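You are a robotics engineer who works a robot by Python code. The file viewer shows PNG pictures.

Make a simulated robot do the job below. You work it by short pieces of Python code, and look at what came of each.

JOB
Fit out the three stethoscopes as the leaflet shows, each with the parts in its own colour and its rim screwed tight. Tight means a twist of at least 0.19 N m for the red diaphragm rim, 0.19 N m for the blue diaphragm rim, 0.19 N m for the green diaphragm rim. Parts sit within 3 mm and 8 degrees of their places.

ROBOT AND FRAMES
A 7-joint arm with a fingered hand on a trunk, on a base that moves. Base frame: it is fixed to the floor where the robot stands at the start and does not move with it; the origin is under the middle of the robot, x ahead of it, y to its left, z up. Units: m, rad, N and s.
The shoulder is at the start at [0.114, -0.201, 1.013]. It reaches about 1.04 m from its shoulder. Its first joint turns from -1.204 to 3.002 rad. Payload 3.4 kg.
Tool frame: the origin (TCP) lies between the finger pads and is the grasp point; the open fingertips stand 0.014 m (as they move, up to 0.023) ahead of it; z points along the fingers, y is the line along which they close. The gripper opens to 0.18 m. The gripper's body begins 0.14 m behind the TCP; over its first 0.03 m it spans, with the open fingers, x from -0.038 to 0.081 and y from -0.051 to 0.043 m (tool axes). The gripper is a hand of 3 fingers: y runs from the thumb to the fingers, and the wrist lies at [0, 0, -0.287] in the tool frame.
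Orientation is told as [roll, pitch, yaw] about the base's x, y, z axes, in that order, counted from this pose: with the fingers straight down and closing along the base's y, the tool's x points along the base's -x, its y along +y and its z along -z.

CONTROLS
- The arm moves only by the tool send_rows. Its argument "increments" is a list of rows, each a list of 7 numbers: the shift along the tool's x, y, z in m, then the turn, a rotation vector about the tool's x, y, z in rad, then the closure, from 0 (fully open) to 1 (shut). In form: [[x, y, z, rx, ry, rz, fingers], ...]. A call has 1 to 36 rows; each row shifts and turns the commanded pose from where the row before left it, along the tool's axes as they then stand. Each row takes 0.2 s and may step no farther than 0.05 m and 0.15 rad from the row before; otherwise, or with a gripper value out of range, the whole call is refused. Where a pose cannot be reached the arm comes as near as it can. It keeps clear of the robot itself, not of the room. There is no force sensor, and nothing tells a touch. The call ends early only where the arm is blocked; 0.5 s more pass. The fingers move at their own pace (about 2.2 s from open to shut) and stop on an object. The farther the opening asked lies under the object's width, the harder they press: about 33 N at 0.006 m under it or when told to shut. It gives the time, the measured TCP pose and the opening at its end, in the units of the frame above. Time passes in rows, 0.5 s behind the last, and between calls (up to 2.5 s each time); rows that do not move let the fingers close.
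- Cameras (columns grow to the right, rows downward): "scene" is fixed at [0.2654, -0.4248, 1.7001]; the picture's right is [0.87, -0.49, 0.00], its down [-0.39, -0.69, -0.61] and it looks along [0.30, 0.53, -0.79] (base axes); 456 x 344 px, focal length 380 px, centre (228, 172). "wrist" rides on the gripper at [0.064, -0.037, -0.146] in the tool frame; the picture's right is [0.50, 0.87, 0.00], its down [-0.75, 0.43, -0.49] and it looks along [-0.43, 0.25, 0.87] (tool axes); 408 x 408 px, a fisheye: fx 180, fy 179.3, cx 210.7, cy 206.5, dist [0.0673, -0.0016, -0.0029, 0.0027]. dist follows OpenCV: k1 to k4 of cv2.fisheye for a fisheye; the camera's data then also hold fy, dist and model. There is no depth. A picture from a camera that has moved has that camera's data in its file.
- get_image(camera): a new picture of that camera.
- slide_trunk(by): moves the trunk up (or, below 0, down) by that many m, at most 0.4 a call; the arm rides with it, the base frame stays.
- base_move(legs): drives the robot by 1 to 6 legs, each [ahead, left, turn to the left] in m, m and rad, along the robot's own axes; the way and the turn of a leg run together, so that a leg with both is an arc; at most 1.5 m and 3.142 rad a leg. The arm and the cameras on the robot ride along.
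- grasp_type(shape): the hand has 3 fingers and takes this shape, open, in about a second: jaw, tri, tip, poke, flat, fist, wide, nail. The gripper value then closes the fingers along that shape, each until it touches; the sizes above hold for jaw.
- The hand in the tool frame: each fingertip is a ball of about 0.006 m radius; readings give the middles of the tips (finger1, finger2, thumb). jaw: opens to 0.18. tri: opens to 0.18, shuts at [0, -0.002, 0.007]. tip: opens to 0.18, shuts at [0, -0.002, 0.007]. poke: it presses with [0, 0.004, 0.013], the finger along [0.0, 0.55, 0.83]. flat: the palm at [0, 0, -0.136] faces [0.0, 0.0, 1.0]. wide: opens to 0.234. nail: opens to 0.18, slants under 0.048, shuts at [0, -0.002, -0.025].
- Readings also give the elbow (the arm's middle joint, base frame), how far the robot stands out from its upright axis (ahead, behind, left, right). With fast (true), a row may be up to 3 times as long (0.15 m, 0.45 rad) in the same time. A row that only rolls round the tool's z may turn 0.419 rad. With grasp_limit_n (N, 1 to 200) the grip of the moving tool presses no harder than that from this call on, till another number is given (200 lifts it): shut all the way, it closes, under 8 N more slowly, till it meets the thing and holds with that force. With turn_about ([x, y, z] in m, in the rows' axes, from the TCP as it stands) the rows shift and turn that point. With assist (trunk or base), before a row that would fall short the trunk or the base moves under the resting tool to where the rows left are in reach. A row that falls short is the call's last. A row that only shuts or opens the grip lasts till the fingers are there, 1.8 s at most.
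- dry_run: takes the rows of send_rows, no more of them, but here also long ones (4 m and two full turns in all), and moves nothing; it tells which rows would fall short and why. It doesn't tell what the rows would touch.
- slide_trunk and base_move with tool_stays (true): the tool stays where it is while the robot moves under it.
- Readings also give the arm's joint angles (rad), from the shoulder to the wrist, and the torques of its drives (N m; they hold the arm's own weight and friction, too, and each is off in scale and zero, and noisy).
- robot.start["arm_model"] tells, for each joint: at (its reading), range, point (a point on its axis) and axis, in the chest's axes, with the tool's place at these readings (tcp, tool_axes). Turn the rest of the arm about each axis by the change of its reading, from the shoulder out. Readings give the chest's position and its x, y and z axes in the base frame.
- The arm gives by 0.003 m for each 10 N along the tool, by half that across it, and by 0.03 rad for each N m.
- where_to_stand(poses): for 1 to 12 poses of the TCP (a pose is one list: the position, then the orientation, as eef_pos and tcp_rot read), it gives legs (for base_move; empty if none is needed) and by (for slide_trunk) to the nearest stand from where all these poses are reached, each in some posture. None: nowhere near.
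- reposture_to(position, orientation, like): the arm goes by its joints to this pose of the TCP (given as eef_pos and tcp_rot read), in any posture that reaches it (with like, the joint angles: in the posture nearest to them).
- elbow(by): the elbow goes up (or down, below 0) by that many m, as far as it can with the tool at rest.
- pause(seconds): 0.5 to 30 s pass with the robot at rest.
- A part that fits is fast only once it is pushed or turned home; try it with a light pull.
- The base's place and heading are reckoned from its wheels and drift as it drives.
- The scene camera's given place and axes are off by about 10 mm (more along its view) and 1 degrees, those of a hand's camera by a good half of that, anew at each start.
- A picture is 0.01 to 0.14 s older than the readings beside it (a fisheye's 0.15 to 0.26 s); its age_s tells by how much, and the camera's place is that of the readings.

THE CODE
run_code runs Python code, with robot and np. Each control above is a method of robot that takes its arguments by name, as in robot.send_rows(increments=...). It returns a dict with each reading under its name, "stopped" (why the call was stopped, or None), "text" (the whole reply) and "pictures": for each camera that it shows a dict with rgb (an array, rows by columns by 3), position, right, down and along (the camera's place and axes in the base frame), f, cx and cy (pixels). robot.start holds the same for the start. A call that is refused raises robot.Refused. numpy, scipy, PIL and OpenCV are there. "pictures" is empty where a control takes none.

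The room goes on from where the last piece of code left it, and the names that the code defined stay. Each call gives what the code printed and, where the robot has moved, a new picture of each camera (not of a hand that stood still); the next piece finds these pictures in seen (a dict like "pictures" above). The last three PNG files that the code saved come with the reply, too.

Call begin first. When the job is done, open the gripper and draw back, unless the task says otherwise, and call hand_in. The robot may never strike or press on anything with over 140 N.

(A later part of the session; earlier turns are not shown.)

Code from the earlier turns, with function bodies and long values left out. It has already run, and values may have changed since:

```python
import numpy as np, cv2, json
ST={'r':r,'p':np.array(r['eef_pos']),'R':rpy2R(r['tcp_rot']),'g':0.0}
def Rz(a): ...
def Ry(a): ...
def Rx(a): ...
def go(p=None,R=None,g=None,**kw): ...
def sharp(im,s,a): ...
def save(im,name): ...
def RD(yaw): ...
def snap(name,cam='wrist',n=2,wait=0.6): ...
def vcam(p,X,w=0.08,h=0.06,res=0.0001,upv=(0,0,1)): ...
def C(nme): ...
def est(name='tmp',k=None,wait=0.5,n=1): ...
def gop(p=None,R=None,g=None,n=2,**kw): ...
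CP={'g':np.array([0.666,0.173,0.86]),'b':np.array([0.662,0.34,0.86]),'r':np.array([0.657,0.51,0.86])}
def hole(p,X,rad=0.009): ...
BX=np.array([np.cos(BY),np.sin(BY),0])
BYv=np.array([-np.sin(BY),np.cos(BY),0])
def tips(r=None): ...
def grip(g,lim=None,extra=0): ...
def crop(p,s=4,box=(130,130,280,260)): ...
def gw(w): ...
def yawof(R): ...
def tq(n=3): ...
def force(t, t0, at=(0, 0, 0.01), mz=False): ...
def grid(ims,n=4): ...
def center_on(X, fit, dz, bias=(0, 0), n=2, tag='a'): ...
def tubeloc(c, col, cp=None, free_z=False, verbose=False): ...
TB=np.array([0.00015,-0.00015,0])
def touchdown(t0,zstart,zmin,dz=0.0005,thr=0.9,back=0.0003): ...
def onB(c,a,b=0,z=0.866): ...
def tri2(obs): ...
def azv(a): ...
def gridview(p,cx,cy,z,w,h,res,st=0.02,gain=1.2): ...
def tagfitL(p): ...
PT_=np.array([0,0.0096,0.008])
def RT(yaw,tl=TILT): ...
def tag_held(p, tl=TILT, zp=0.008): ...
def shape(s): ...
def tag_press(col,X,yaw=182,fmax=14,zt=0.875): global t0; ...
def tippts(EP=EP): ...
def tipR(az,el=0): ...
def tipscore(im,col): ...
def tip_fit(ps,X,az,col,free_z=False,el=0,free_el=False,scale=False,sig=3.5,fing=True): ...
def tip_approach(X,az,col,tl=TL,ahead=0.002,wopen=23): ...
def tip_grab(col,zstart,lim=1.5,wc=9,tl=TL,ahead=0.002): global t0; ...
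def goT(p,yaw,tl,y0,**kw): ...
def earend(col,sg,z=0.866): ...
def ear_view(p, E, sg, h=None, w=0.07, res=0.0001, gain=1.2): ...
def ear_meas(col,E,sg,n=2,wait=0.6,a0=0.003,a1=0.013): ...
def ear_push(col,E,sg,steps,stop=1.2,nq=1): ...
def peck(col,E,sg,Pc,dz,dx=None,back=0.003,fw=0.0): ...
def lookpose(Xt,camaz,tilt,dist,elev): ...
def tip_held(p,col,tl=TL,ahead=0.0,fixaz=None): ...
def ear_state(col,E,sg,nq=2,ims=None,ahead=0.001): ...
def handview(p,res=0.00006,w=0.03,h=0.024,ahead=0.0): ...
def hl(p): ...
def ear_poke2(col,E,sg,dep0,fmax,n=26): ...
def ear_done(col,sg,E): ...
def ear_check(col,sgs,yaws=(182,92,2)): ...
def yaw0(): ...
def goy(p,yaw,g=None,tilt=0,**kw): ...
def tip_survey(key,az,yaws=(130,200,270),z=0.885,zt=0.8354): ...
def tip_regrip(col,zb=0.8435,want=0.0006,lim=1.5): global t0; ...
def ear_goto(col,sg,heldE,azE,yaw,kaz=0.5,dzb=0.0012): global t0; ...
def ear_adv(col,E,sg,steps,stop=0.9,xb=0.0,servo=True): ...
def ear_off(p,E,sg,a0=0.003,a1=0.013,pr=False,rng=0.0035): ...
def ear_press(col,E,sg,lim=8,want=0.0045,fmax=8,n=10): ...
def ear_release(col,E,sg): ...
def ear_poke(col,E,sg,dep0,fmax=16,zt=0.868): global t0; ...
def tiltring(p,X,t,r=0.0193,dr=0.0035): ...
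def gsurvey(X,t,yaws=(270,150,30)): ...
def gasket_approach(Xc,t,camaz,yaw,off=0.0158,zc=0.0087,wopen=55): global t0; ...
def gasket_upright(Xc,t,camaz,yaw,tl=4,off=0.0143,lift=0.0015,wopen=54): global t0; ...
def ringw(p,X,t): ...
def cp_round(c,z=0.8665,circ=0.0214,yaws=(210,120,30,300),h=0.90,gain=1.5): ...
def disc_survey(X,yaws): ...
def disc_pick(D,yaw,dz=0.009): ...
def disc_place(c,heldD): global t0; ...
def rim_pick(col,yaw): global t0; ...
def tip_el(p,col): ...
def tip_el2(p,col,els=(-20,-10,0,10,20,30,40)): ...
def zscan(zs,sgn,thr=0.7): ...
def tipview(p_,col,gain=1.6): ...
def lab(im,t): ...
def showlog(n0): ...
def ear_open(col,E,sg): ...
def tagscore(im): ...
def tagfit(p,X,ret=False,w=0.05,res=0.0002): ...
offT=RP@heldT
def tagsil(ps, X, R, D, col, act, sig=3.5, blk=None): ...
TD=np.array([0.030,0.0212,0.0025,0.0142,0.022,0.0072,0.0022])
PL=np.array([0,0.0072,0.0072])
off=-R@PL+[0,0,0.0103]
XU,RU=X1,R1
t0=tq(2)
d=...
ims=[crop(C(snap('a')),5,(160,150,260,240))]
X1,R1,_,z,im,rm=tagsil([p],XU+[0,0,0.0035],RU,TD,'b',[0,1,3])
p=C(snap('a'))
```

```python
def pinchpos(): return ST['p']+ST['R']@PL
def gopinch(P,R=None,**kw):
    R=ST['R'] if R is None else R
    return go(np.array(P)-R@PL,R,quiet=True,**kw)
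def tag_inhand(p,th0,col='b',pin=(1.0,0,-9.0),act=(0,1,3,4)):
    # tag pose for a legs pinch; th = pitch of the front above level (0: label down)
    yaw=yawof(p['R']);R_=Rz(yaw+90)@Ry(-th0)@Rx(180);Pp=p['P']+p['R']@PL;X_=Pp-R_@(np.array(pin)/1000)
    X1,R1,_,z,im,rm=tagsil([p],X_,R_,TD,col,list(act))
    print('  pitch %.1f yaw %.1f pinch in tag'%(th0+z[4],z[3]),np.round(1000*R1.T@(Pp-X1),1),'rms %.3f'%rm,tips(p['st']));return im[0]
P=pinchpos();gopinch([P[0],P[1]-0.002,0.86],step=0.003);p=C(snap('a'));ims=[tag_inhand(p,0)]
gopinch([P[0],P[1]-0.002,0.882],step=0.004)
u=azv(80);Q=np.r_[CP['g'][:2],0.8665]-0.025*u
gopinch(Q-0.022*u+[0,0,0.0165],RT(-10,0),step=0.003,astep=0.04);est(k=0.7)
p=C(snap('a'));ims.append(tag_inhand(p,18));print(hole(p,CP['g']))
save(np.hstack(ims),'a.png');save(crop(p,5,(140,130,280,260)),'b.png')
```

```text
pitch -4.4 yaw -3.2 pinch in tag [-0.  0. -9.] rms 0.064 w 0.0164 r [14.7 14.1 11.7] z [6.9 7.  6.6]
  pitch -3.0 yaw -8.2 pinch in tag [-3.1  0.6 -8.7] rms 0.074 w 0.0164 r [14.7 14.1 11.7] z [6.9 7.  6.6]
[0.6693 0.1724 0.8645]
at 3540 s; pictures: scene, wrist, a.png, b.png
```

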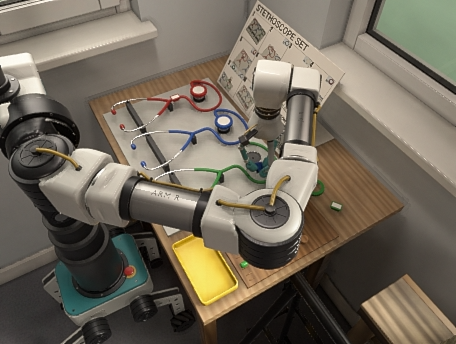

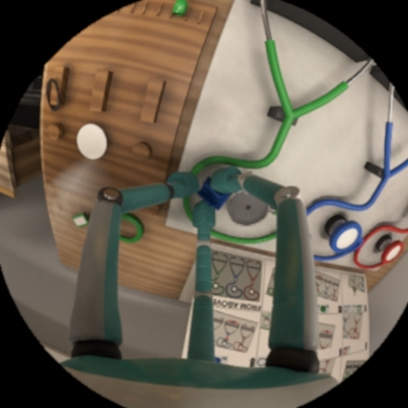

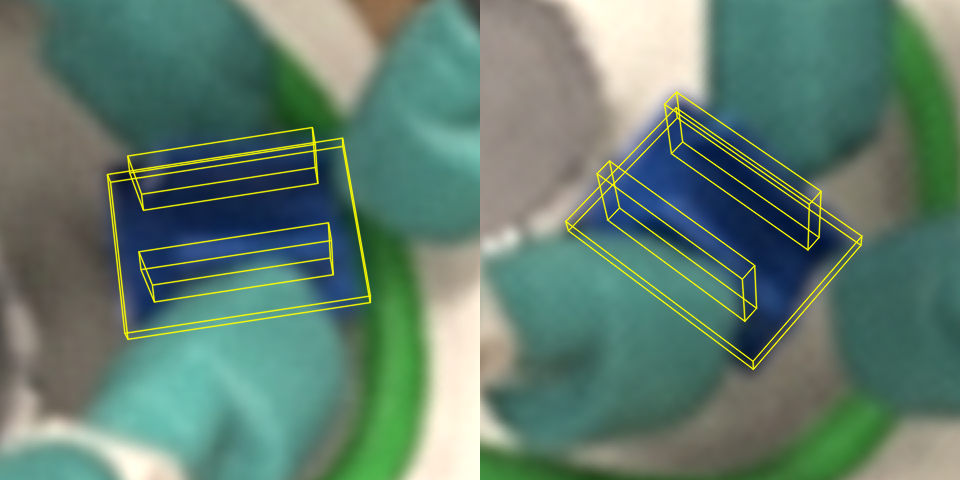

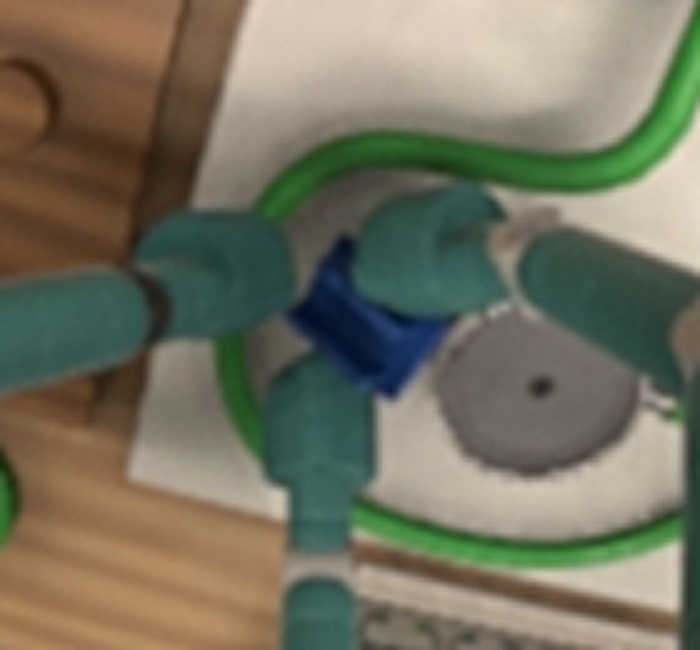

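```python
Q=np.array([0.669,0.1726,0.8665])-0.025*u
def pivP(th,a=0.0093,s=0.009):
    t=np.radians(th);return Q+u*(-a*np.sin(t)-s*np.cos(t))+np.array([0,0,a*np.cos(t)-s*np.sin(t)])
gopinch(pivP(18)+[0,0,0.006],step=0.003);t0=tq(2);ims=[]
gopinch(pivP(18)+[0,0,0.002],step=0.002)
for th in (18,28,38,48,58):
    gopinch(pivP(th),step=0.0015);F=force(tq(1),t0,at=PL);p=C(snap('a',wait=0));print(th,np.round(F,1),tips());ims.append(crop(p,4,(165,160,265,245)))
    if np.linalg.norm(F)>1.2: break
save(grid(ims,5),'b.png')
```

```text
18 [ 0.1 -0.2  0.5] w 0.0164 r [14.7 14.1 11.7] z [6.9 7.  6.6]
28 [ 0.  -0.   0.1] w 0.0166 r [14.7 14.1 11.7] z [6.9 7.  6.6]
38 [ 0.3 -0.3  0.6] w 0.0166 r [14.7 14.1 11.7] z [6.9 7.  6.6]
48 [-0.1 -0.3  0.4] w 0.0166 r [14.7 14.1 11.7] z [6.9 7.  6.6]
58 [ 0.1 -0.7  0.1] w 0.0164 r [14.7 14.1 11.7] z [6.9 7.  6.6]
at 3549 s; pictures: scene, wrist, b.png
```

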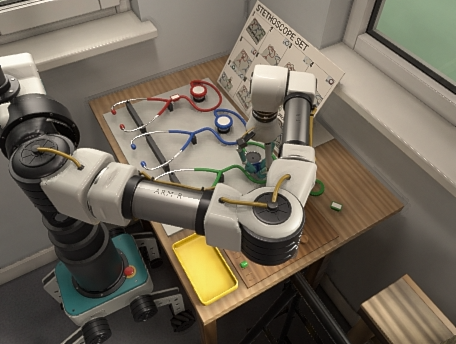

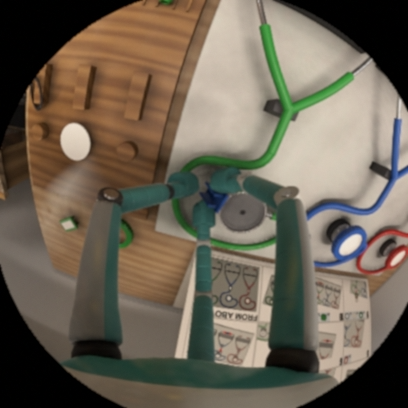

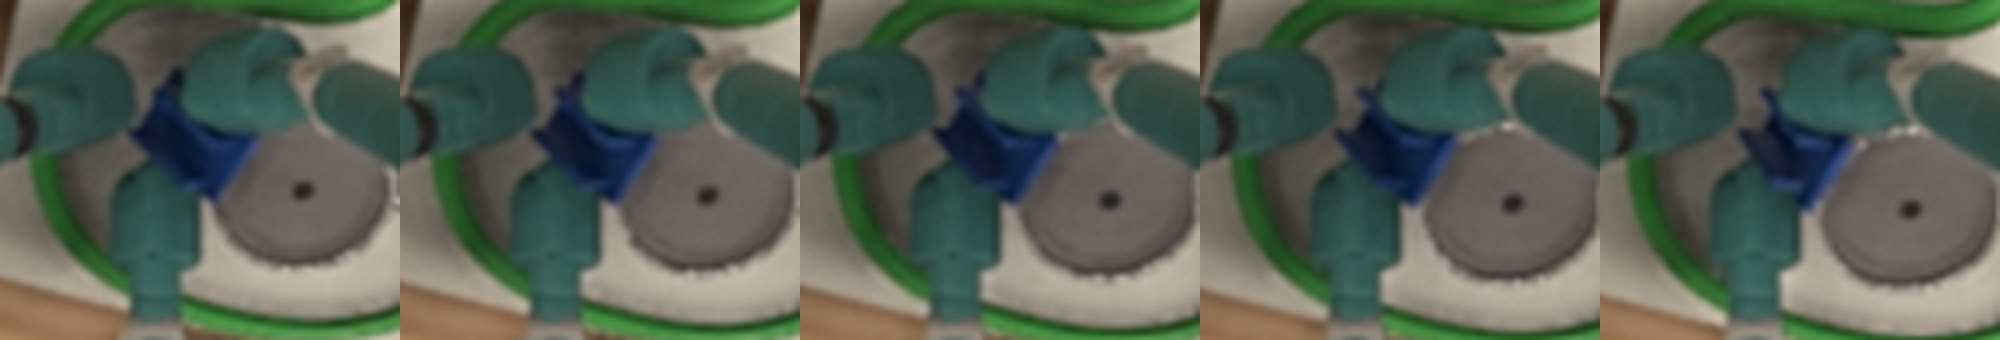

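```python
ims=[]
for th in (66,74,82,88):
    gopinch(pivP(th,a=0.0096),step=0.0015);F=force(tq(1),t0,at=PL);p=C(snap('a',wait=0));print(th,np.round(F,1),tips());ims.append(crop(p,4,(165,160,265,245)))
    if np.linalg.norm(F)>1.4: break
gopinch(pinchpos()-0.006*u,step=0.002);p=C(snap('a',n=3))
save(grid(ims,4),'b.png')
save(np.hstack([tag_inhand(p,t_,act=(0,1,4)) for t_ in (70,90)]+[cv2.resize(np.clip(sharp(vcam(p,p['P']+p['R']@PL,0.06,0.06,0.0002),5,0.8)*1.8,0,255),(480,480))]),'a.png')
```

```text
66 [ 0.1 -0.3  0.4] w 0.0164 r [14.7 14.1 11.7] z [6.9 7.  6.6]
74 [ 0.2 -0.5  0.5] w 0.0164 r [14.7 14.1 11.7] z [6.9 7.  6.6]
82 [ 0.  -0.8  0.2] w 0.0164 r [14.7 14.1 11.7] z [6.9 7.  6.6]
88 [ 0.1 -0.4  0.1] w 0.0164 r [14.7 14.1 11.7] z [6.9 7.  6.6]
  pitch 72.5 yaw 0.0 pinch in tag [ 1.3 -0.3 -9.2] rms 0.095 w 0.0164 r [14.7 14.1 11.7] z [6.9 7.  6.6]
  pitch 75.1 yaw 0.0 pinch in tag [-1.   0.8 -7.8] rms 0.093 w 0.0164 r [14.7 14.1 11.7] z [6.9 7.  6.6]
at 3555 s; pictures: scene, wrist, b.png, a.png
```

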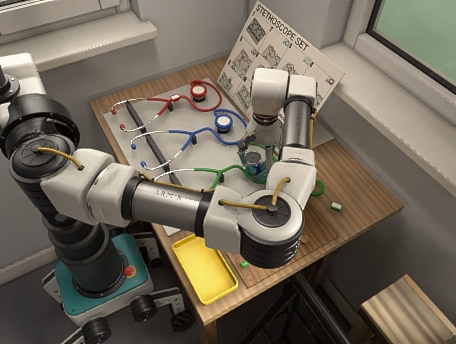

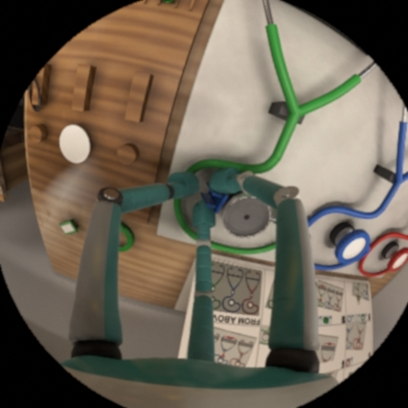

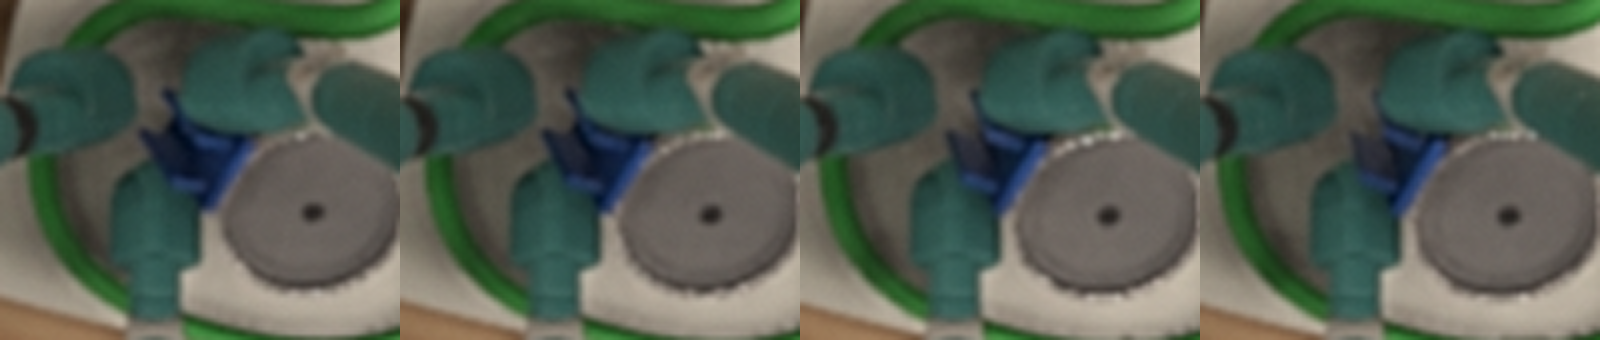

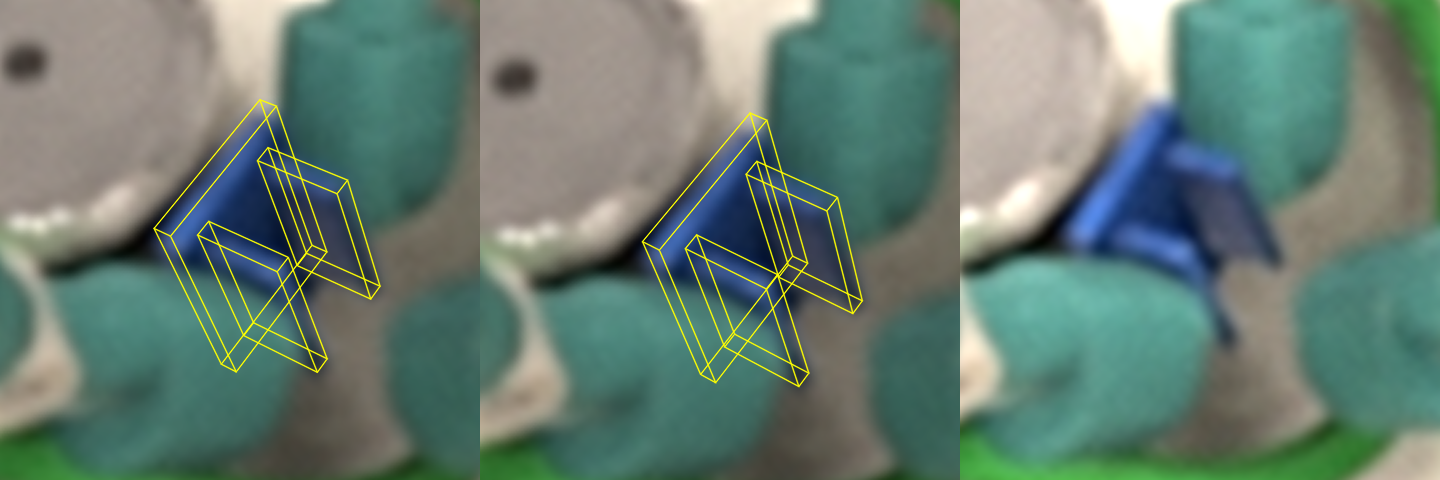

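```python
ims=[]
for a in (0.0096,0.0086,0.0076,0.0068):
    gopinch(pivP(88,a=a,s=0.009),step=0.0015);F=force(tq(1),t0,at=PL);p=C(snap('a',wait=0));print(a,np.round(F,1),tips());ims.append(crop(p,4,(165,160,265,245)))
    if np.linalg.norm(F)>1.2: break
gopinch(pinchpos()-0.008*u,step=0.002);p=C(snap('a',n=3))
save(grid(ims,4),'b.png')
save(np.hstack([tag_inhand(p,t_,act=(0,1,4)) for t_ in (80,95)]+[cv2.resize(np.clip(sharp(vcam(p,p['P']+p['R']@PL,0.06,0.06,0.0002),5,0.8)*1.8,0,255),(480,480))]),'a.png')
```

```text
0.0096 [ 0.  -0.6 -0. ] w 0.0164 r [14.7 14.1 11.7] z [6.9 7.  6.6]
0.0086 [-0.  -0.8  0.7] w 0.0164 r [14.7 14.1 11.7] z [6.9 7.  6.6]
0.0076 [-0.3 -0.6 -0.2] w 0.0164 r [14.7 14.1 11.7] z [6.9 7.  6.6]
0.0068 [-0.  -0.7 -0.1] w 0.0164 r [14.7 14.1 11.7] z [6.9 7.  6.6]
  pitch 86.9 yaw 0.0 pinch in tag [  2.   -1.2 -10.5] rms 0.094 w 0.0164 r [14.7 14.1 11.7] z [6.9 7.  6.6]
  pitch 89.1 yaw 0.0 pinch in tag [  0.1  -0.5 -10.2] rms 0.091 w 0.0164 r [14.7 14.1 11.7] z [6.9 7.  6.6]
at 3562 s; pictures: scene, wrist, b.png, a.png
```

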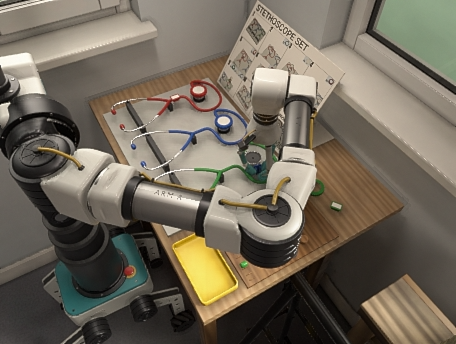

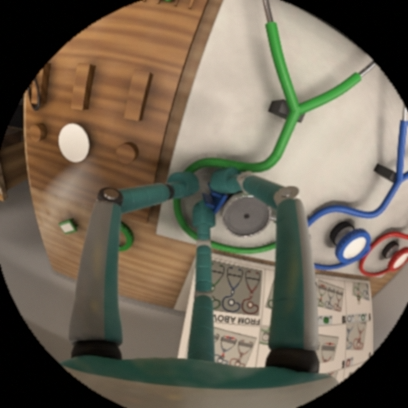

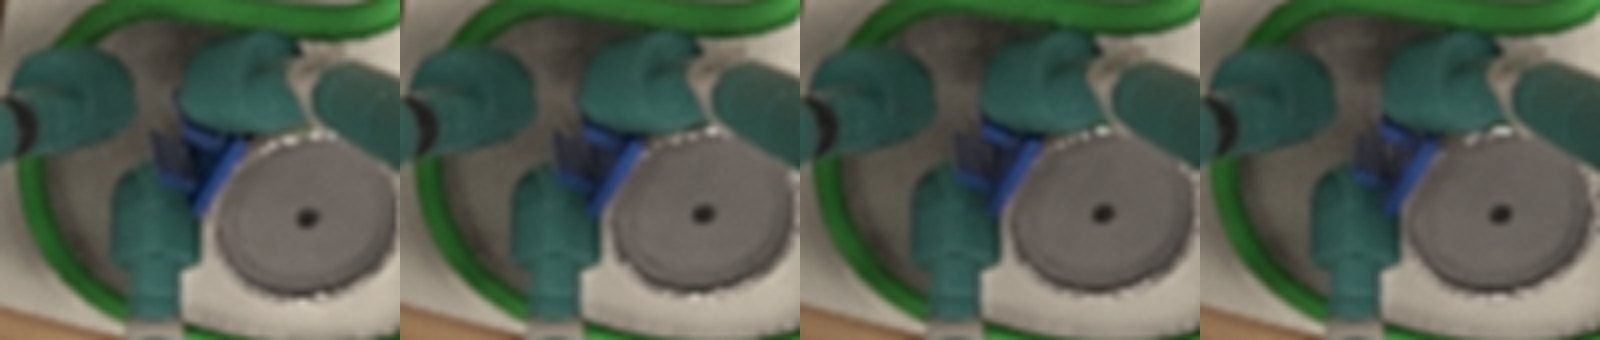

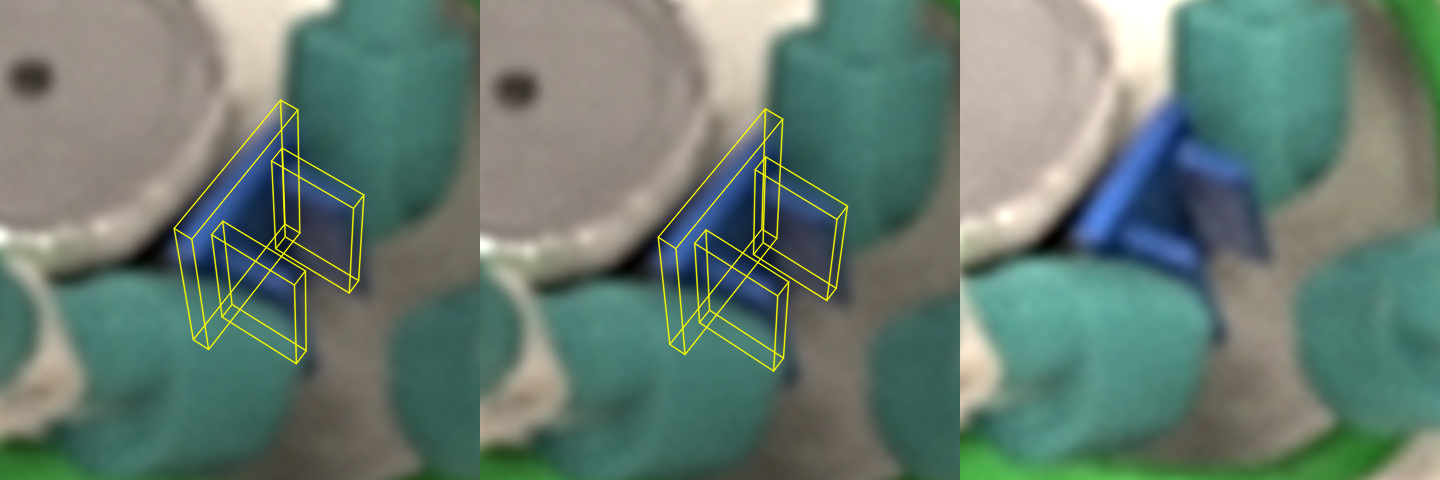

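```python
P=pinchpos();gopinch([P[0],P[1],0.893],step=0.004)
gopinch([0.62,0.19,0.893],RT(40,-5),step=0.008,astep=0.05);print(tips())
gopinch([0.572,0.256,0.893],RT(92,-17),step=0.008,astep=0.05);print(tips())
gopinch([0.572,0.256,0.856],step=0.004);est(k=0.8);gopinch([0.572,0.256,0.853],step=0.003)
p=C(snap('a'));ims=[crop(p,5,(165,160,265,245))];t0=tq(2)
zc=touchdown(t0,ST['p'][2]-0.001,ST['p'][2]-0.010,dz=0.0004,thr=0.55,back=0.0);print(pinchpos(),tips())
p=C(snap('a'));ims.append(crop(p,5,(165,160,265,245)));save(np.hstack(ims),'b.png')
save(np.hstack([tag_inhand(p,t_,act=(0,1,4)) for t_ in (95,105)]),'a.png')
```

```text
w 0.0164 r [14.7 14.1 11.7] z [6.9 7.  6.6]
w 0.0164 r [14.7 14.1 11.7] z [6.9 7.  6.6]
  touch at cmd z 0.8522 F [0.9 0.5 1.8]
[0.572  0.256  0.8474] w 0.0166 r [14.7 14.1 11.7] z [6.9 7.  6.6]
  pitch 107.6 yaw 0.0 pinch in tag [  3.5  -2.5 -10.4] rms 0.062 w 0.0166 r [14.7 14.1 11.7] z [6.9 7.  6.6]
  pitch 108.2 yaw 0.0 pinch in tag [  1.8  -1.8 -10. ] rms 0.062 w 0.0166 r [14.7 14.1 11.7] z [6.9 7.  6.6]
at 3593 s; pictures: scene, wrist, b.png, a.png
```

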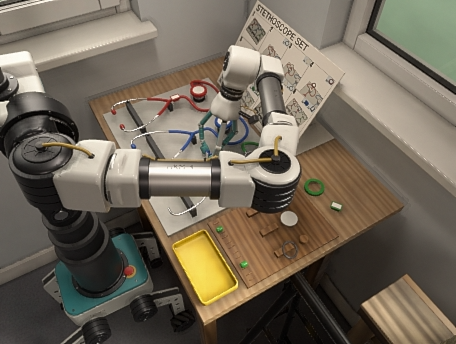

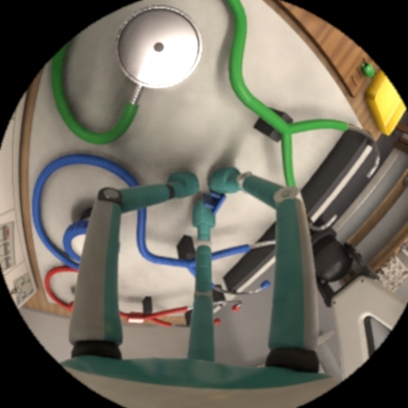

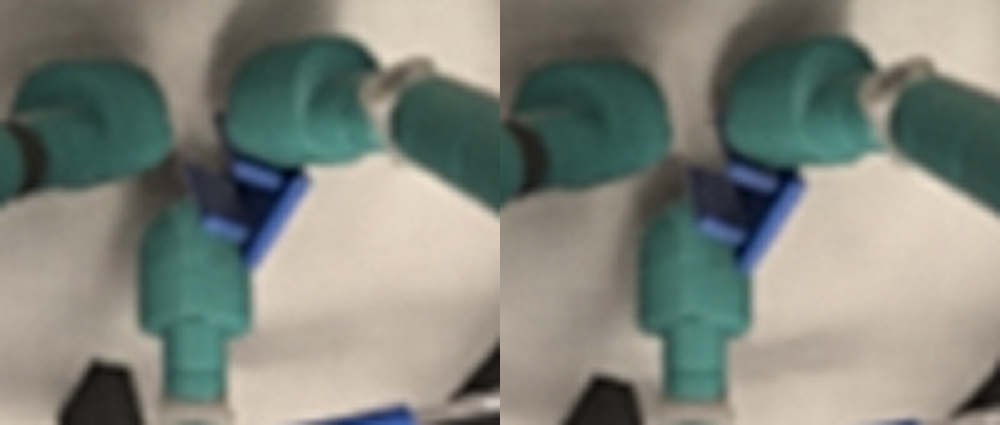

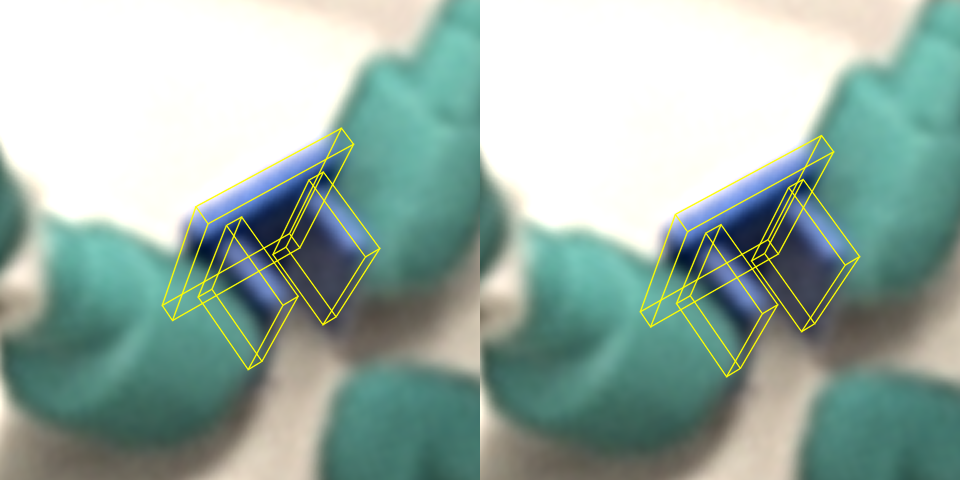

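```python
grip(gw(21),2);ims=[crop(C(snap('a')),5,(165,160,265,245))]
go(ST['p']+[0,0,0.003],quiet=True,step=0.002);grip(gw(32),2);ims.append(crop(C(snap('a')),5,(165,160,265,245)))
go(ST['p']+[0,0,0.004],quiet=True,step=0.002);grip(gw(42),2)
go(ST['p']+[0,0,0.03],quiet=True,step=0.005);go([0.575,0.256,0.895],RD(92),quiet=True,step=0.01);grip(gw(60),3)
p=C(snap('a'));ims.append(crop(p,5,(165,150,265,235)));save(np.hstack(ims),'b.png');ps=[p]
goy([0.575,0.256,0.895],182,quiet=True);ps.append(C(snap('b',wait=0.8)))
XS,RS,_,z,ims,rm=tagsil(ps,[0.565,0.256,0.847],Rz(182)@Ry(-108)@Rx(180),TD,'b',[0,1,3,4]);print(XS,z[:6],rm)
save(np.hstack(ims),'a.png')
```

```text
[0.5658 0.2567 0.847 ] [565.8353 256.7063 847.       0.036    1.1971   0.    ] 0.09530523206982502
at 3605 s; pictures: scene, wrist, b.png, a.png
```

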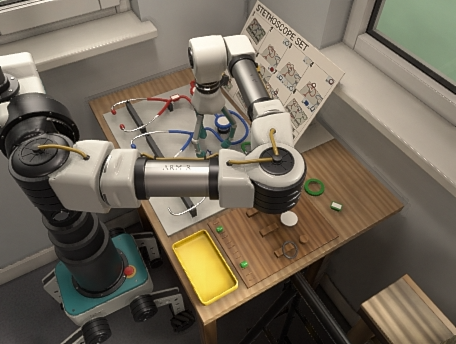

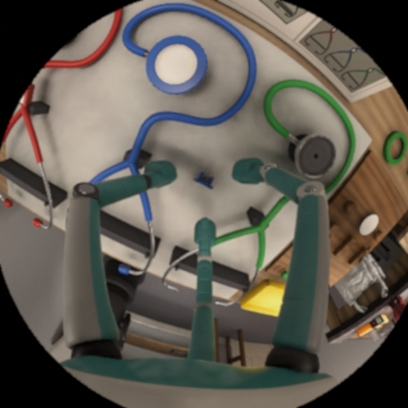

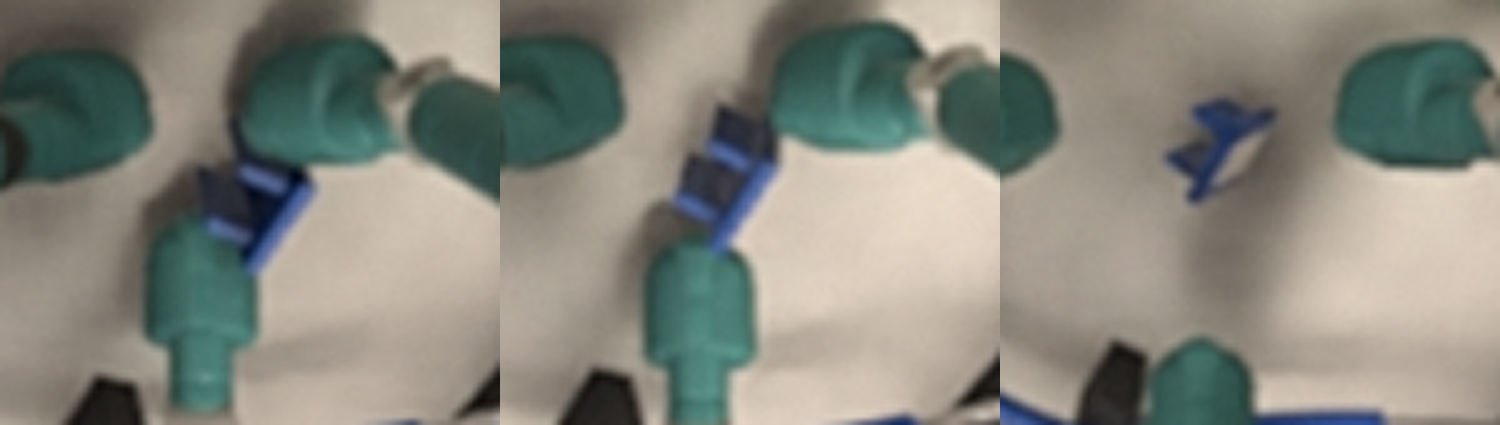

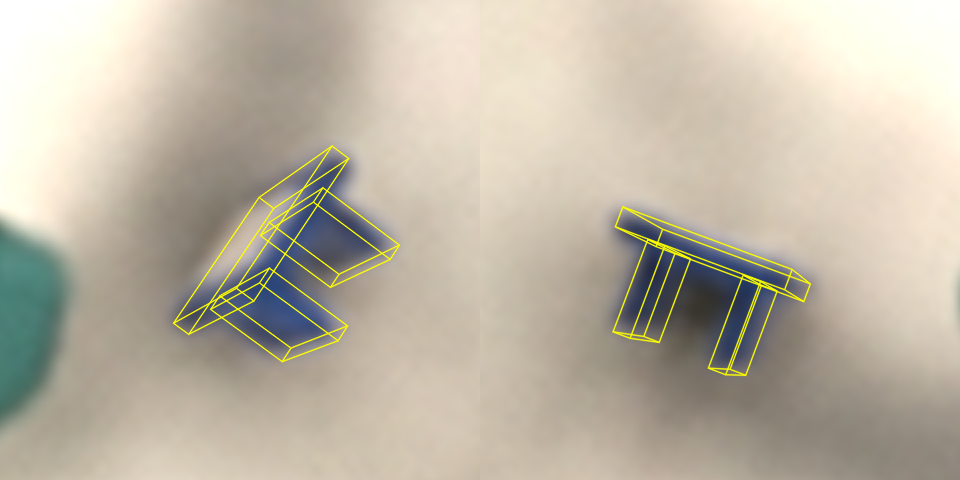

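```python
goy([0.55,0.2563,0.895],272,quiet=True);grip(1.0,3)
gop([0.551,0.2562,0.8635],RD(272),step=0.005)
ims=[crop(C(snap('a')),4,(155,150,275,250))]
for k in range(4):
    go(ST['p']+BX*0.006,quiet=True,step=0.0015);ims.append(crop(C(snap('a')),4,(155,150,275,250)))
go(ST['p']+[-0.004,0,0.03],quiet=True,step=0.006);grip(gw(60),3)
save(grid(ims,3),'b.png')
p=C(snap('a'));save(gridview(p,0.585,0.256,0.846,0.1,0.1,0.0002,st=0.02,gain=1.1),'a.png')
```

```text
gop [0.551  0.2562 0.8635] [array([-0.9,  0.5, -1.1]), array([ 0.7,  0.4, -0.2])] [ 0.   -0.3   0.34] q [ 1.63  0.61 -1.56  2.03 -1.61  1.58 -1.76]
at 3626 s; pictures: scene, wrist, b.png, a.png
```

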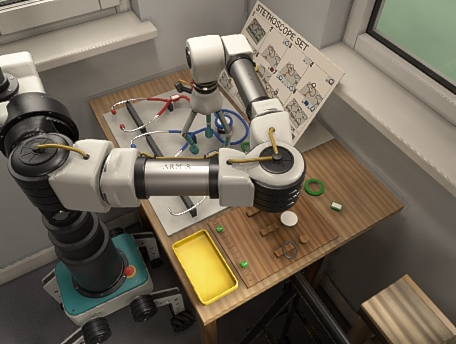

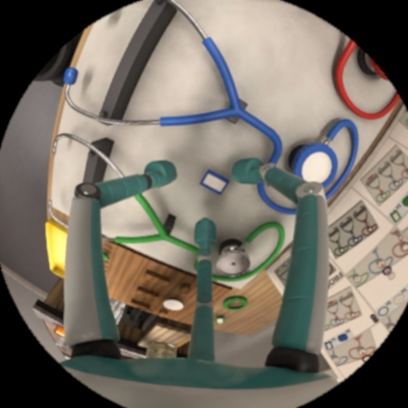

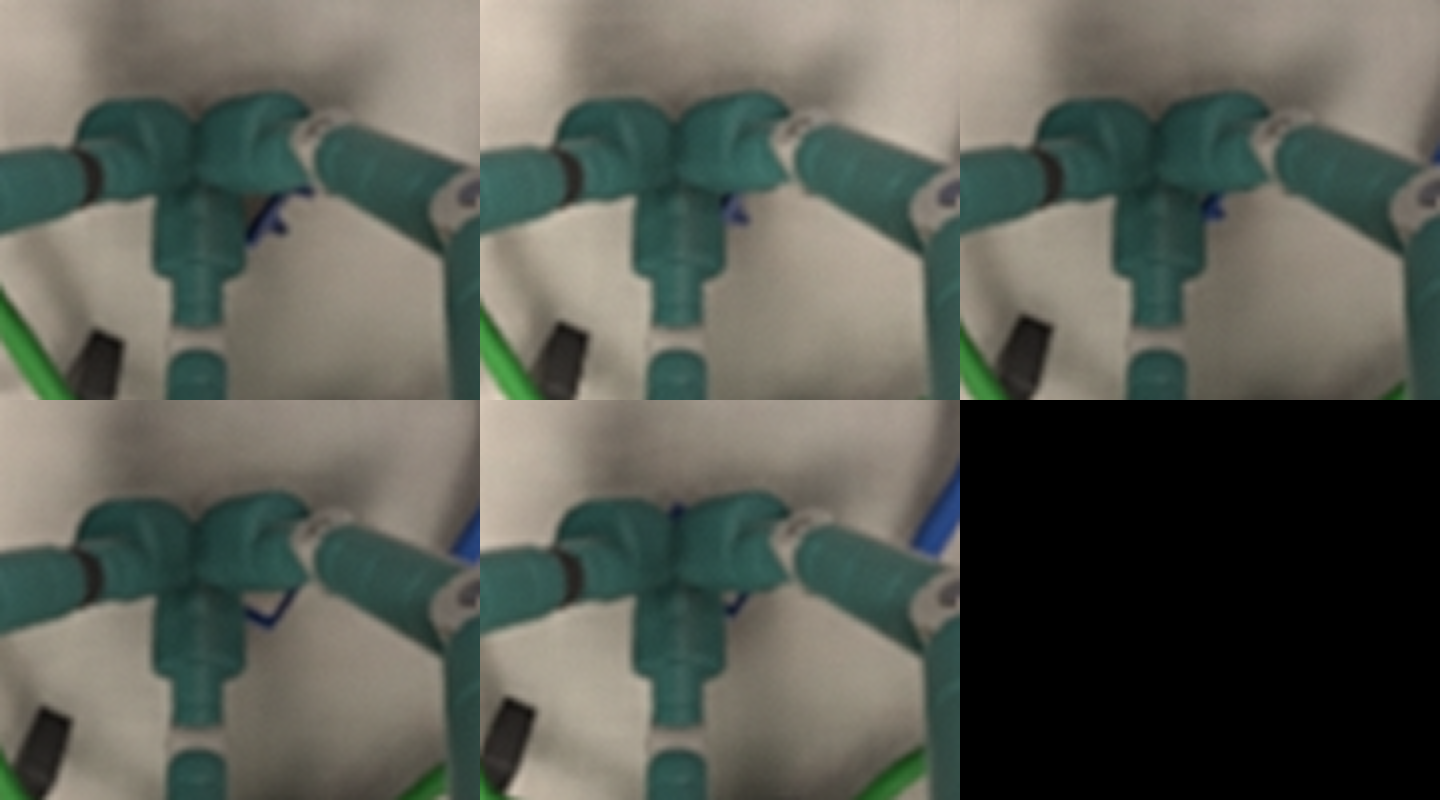

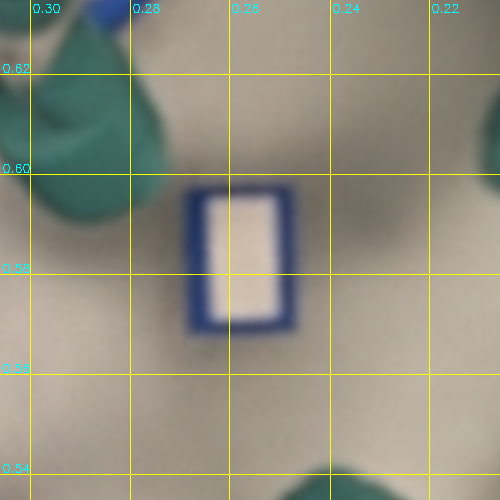

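```python
T0=np.array([0.583,0.2575,0.8462]);obs=[]
for yaw in (272,182,92):
    goy([T0[0],T0[1],0.895],yaw,quiet=True);p=C(snap('a',wait=0.8));X1,az,sz=tagfit(p,T0,True);print(X1,az,sz);obs.append((p,X1))
XT=tri2(obs);print(XT);XT[2]=0.8462
def tag_pick2(X,yaw,tl,zsurf,below=0.003,wopen=36):
    global t0
    R=RT(yaw,tl);off=-R@PT_+[0,0,-0.0015];grip(gw(wopen),3)
    go(X+off+[0,0,0.03],R,quiet=True,step=0.02)
    p=center_on(X+off,lambda p:tagfit(p,X)[0]+off,0.0)
    t0=tq(2);zc=touchdown(t0,ST['p'][2]-0.003,ST['p'][2]-0.011,dz=0.0005,thr=0.6,back=0.0)
    # open fingers sit further forward and so lower than shut ones when the hand is tilted
    dz=(0.0142-below)-0.0065-0.003*np.sin(np.radians(tl))
    go([*ST['p'][:2],zc+dz],quiet=True,step=0.002);p=C(snap('a'));d=tagfit(p,X)[0]+off-p['P'];print(p['P'],np.round(d*1000,1))
    if np.abs(d[:2]).max()>0.0007: go(ST['p']+np.r_[0.7*d[:2],0],quiet=True)
    p=C(snap('a'));ims=[crop(p,5,(150,140,260,245))];tag_held(p,tl);print(p['P'])
    grip(gw(18),2);print(tips())
    p=C(snap('a'));ims.append(crop(p,5,(150,140,260,245)));h0=tag_held(p,tl)
    go(ST['p']+[0,0,0.004],quiet=True,step=0.002);print(tips())
    p=C(snap('b'));ims.append(crop(p,5,(150,140,260,245)));h=tag_held(p,tl)
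    save(np.hstack(ims),'a.png');return h
heldT,azT=tag_pick2(XT,90+az,14,0.832)
```

```text
[0.5828 0.2567 0.8462] 1.388189238464662 [0.0125 0.0232]
[0.5836 0.2568 0.8462] 1.7533458959598534 [0.0124 0.0235]
[0.5839 0.2564 0.8462] 1.471339853887713 [0.0126 0.0233]
[0.5834 0.2566 0.8452]
gop [0.5907 0.2568 0.8668] [array([-0. , -1.1,  0.7]), array([-0.2,  0.3,  0.9])] [-0.2  -0.17 -0.09] q [ 1.69  0.62 -1.6   2.12 -1.82  1.52  1.47]
  rel TCP mm [ -0.    0.1 -10.7] z err -1.3
  rel TCP mm [ 0.4 -0.5 -3.8] z err -0.2
  rel TCP mm [-0.   0.7 -0.3] z err 0.3
  touch at cmd z 0.8503 F [ 0.2 -0.3  1.5]
[0.5915 0.2578 0.8543] [-0.5 -0.5  0.5]
  tag off pinch mm [-0.6 -0.3  0. ] az -0.3 size [12.8 23.6]
[0.5915 0.2578 0.8543]
w 0.0217 r [17.7 17.6 13.5] z [7.3 7.4 6.7]
  tag off pinch mm [1.2 0.6 0. ] az 0.4 size [12.9 23.8]
w 0.0217 r [17.7 17.6 13.5] z [7.3 7.4 6.7]
  tag off pinch mm [1.2 0.6 0. ] az 0.2 size [12.9 23.7]
at 3657 s; pictures: scene, wrist, a.png
```

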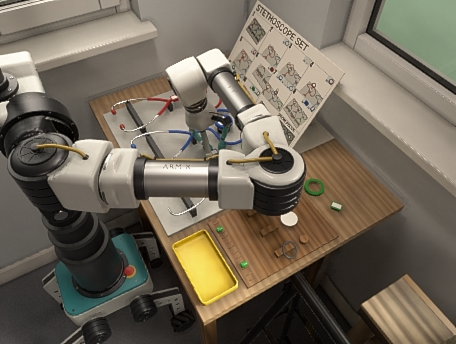

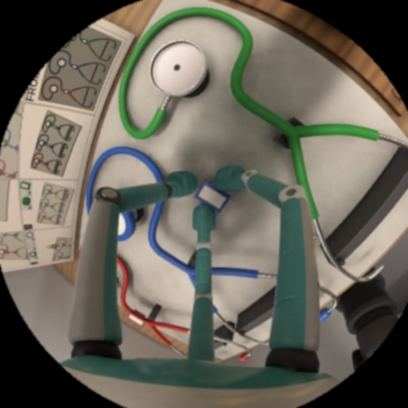

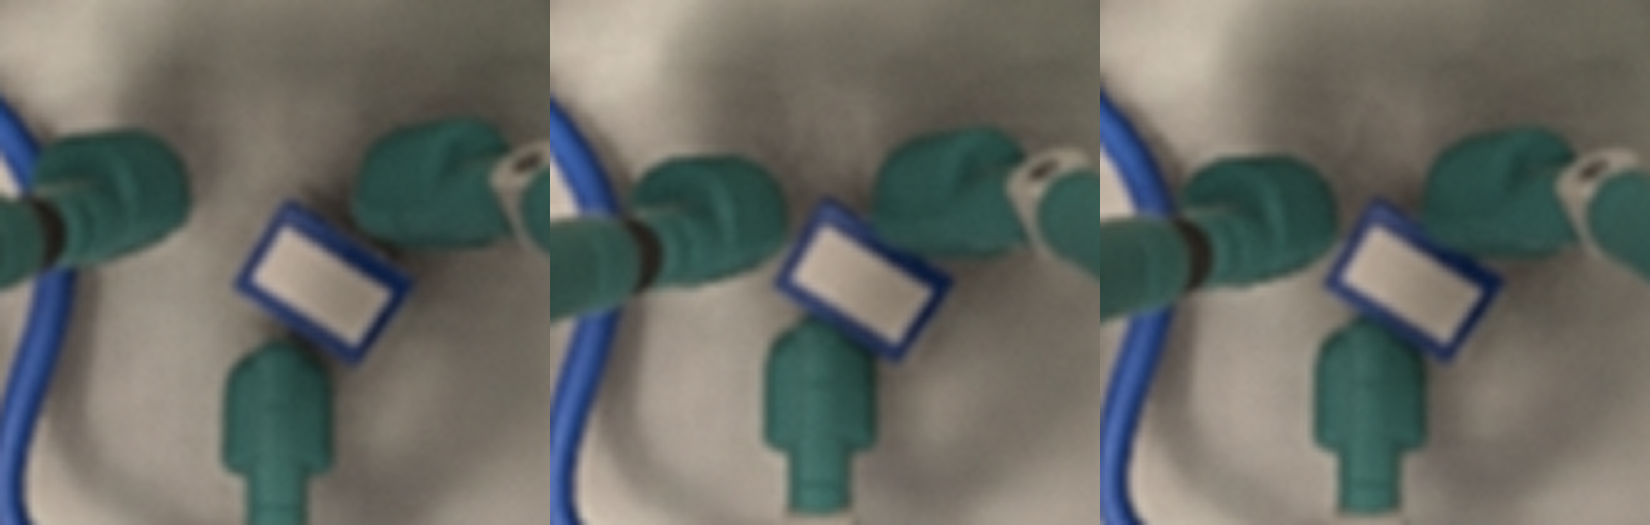

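```python
P0=ST['p'].copy()
for k in range(3):
    go(P0+[0,0.02,0],quiet=True,step=0.012);go(P0+[0.0,-0.02,0.002],quiet=True,step=0.012);go(P0,quiet=True,step=0.012)
    p=C(snap('b'));heldT,azT=tag_held(p,14);print(tips())
save(crop(p,5,(150,140,260,245)),'a.png')
```

```text
tag off pinch mm [1.2 0.6 0. ] az 0.3 size [12.9 23.8]
w 0.0217 r [17.7 17.6 13.5] z [7.3 7.4 6.7]
  tag off pinch mm [1.3 0.6 0. ] az 0.3 size [12.9 23.7]
w 0.0217 r [17.7 17.6 13.5] z [7.3 7.4 6.7]
  tag off pinch mm [1.3 0.6 0. ] az 0.1 size [12.9 23.8]
w 0.0217 r [17.7 17.6 13.5] z [7.3 7.4 6.7]
at 3668 s; pictures: scene, wrist, a.png
```

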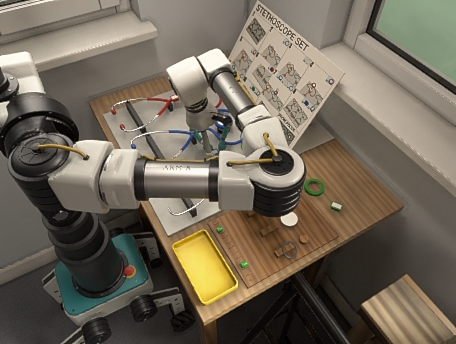

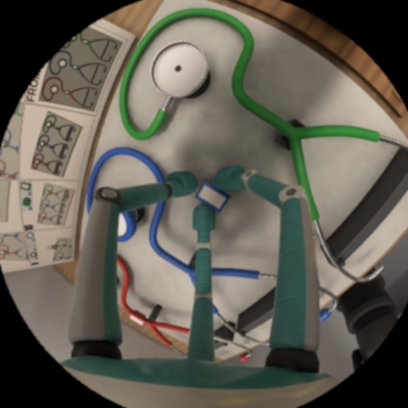

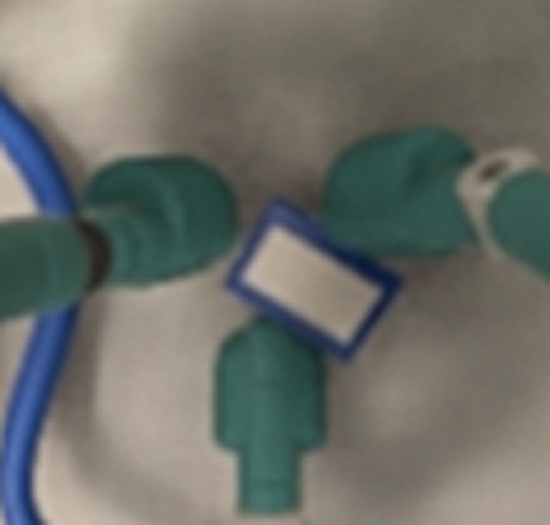

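```python
def tag_down2(col,tops,tl,along=0.0845,stop=1.3,side=0.0):
    for zt in tops:
        go([*ST['p'][:2],zt-offT[2]],quiet=True,step=0.002);F=force(tq(1),t0,at=PT_)
        p=C(snap('a',wait=0));h,az=tag_held(p,tl);c_=tubeloc(p,col)-TB;Xh=p['P']+p['R']@h;a=(c_-Xh)@BX;s=(Xh-c_)@BYv
        print('top %.4f meas %.4f along %.1f side %.1f F'%(zt,Xh[2],a*1000,s*1000),np.round(F,1),'w %.1f'%(1000*ST['r']['gripper_width']))
        if F[2]>stop: return True
        if zt>0.883: go(ST['p']+0.6*((a-along)*BX-(s-side)*BYv),quiet=True)
    return False
yawP=91.76-azT;RP=RT(yawP,14);offT=RP@heldT;T=onB('b',0.0845,z=0.8905)
go([*ST['p'][:2],(T-offT)[2]+0.002],quiet=True,step=0.006)
gop(T-offT,RP,step=0.008)
t0=tq(3);hit=tag_down2('b',[0.8895,0.8875,0.886,0.8845],14)
p=C(snap('a'));save(crop(p,5,(140,130,280,260)),'a.png')
```

```text
gop [0.5849 0.337  0.8991] [array([-0.2,  0.4, -0.2]), array([-0.2,  0.3, -0.2])] [-0.05 -0.21  0.16] q [ 1.74  0.39 -1.56  2.   -1.74  1.58  1.58]
  tag off pinch mm [1.3 0.5 0. ] az 1.2 size [12.8 23.8]
top 0.8895 meas 0.8893 along 84.6 side 0.5 F [0.1 0.1 0. ] w 21.7
  tag off pinch mm [1.2 0.5 0. ] az 0.9 size [12.8 23.7]
top 0.8875 meas 0.8879 along 83.8 side -1.1 F [ 0.   0.1 -0.1] w 21.7
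  tag off pinch mm [1.3 0.5 0. ] az 1.1 size [12.8 23.8]
top 0.8860 meas 0.8855 along 83.7 side -0.5 F [ 0.1  0.1 -0.1] w 21.7
  tag off pinch mm [1.3 0.5 0. ] az 1.0 size [12.8 23.7]
top 0.8845 meas 0.8839 along 84.8 side 0.2 F [-0.   0.  -0.1] w 21.7
at 3681 s; pictures: scene, wrist, a.png
```

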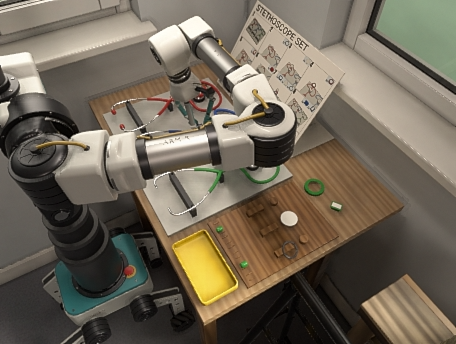

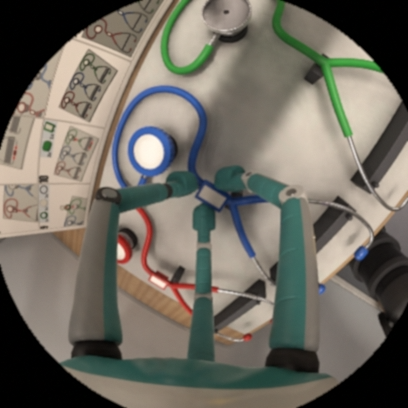

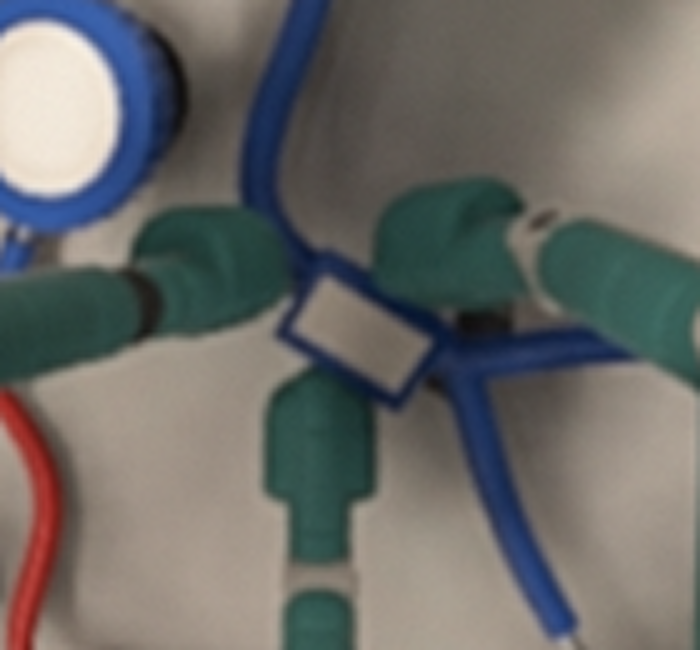

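```python
hit=tag_down2('b',list(np.arange(0.8835,0.8715,-0.001)),14)
p=C(snap('a'));save(crop(p,5,(140,130,280,260)),'a.png')
```

```text
tag off pinch mm [1.3 0.5 0. ] az 1.1 size [12.8 23.8]
top 0.8835 meas 0.8831 along 84.9 side -0.6 F [0.1 0.1 0.2] w 21.7
  tag off pinch mm [1.2 0.6 0. ] az 1.2 size [12.8 23.8]
top 0.8825 meas 0.8820 along 84.0 side -0.4 F [0.2 0.1 0. ] w 21.7
  tag off pinch mm [1.3 0.6 0. ] az 2.0 size [12.9 23.7]
top 0.8815 meas 0.8811 along 84.6 side -0.4 F [0.1 0.1 0.3] w 21.7
  tag off pinch mm [1.3 0.6 0. ] az 1.1 size [12.8 23.8]
top 0.8805 meas 0.8801 along 84.2 side -0.1 F [ 0.   0.1 -0.1] w 21.7
  tag off pinch mm [1.3 0.6 0. ] az 1.0 size [12.8 23.8]
top 0.8795 meas 0.8801 along 84.8 side -0.1 F [0.1 0.  0.2] w 21.7
  tag off pinch mm [1.3 0.6 0. ] az 1.0 size [12.8 23.7]
top 0.8785 meas 0.8791 along 84.1 side 0.3 F [ 0.1  0.1 -0.3] w 21.7
  tag off pinch mm [1.3 0.6 0. ] az 1.0 size [12.8 23.7]
top 0.8775 meas 0.8776 along 85.1 side 0.4 F [0.2 0.  0. ] w 21.7
  tag off pinch mm [1.3 0.6 0. ] az 1.1 size [12.8 23.7]
top 0.8765 meas 0.8759 along 84.7 side -0.2 F [0.1 0.  0. ] w 21.7
  tag off pinch mm [1.2 0.6 0. ] az 0.3 size [12.8 23.8]
top 0.8755 meas 0.8745 along 83.9 side 0.3 F [ 0.  -0.2  0.2] w 21.7
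  tag off pinch mm [1.2 1.1 0. ] az 0.7 size [13.  23.9]
top 0.8745 meas 0.8739 along 84.0 side 0.3 F [-0.1  0.4  1.2] w 21.7
  tag off pinch mm [1.7 2.3 0. ] az 0.5 size [13. 24.]
top 0.8735 meas 0.8738 along 84.1 side 1.2 F [0.1 0.8 2.5] w 21.9
at 3693 s; pictures: scene, wrist, a.png
```

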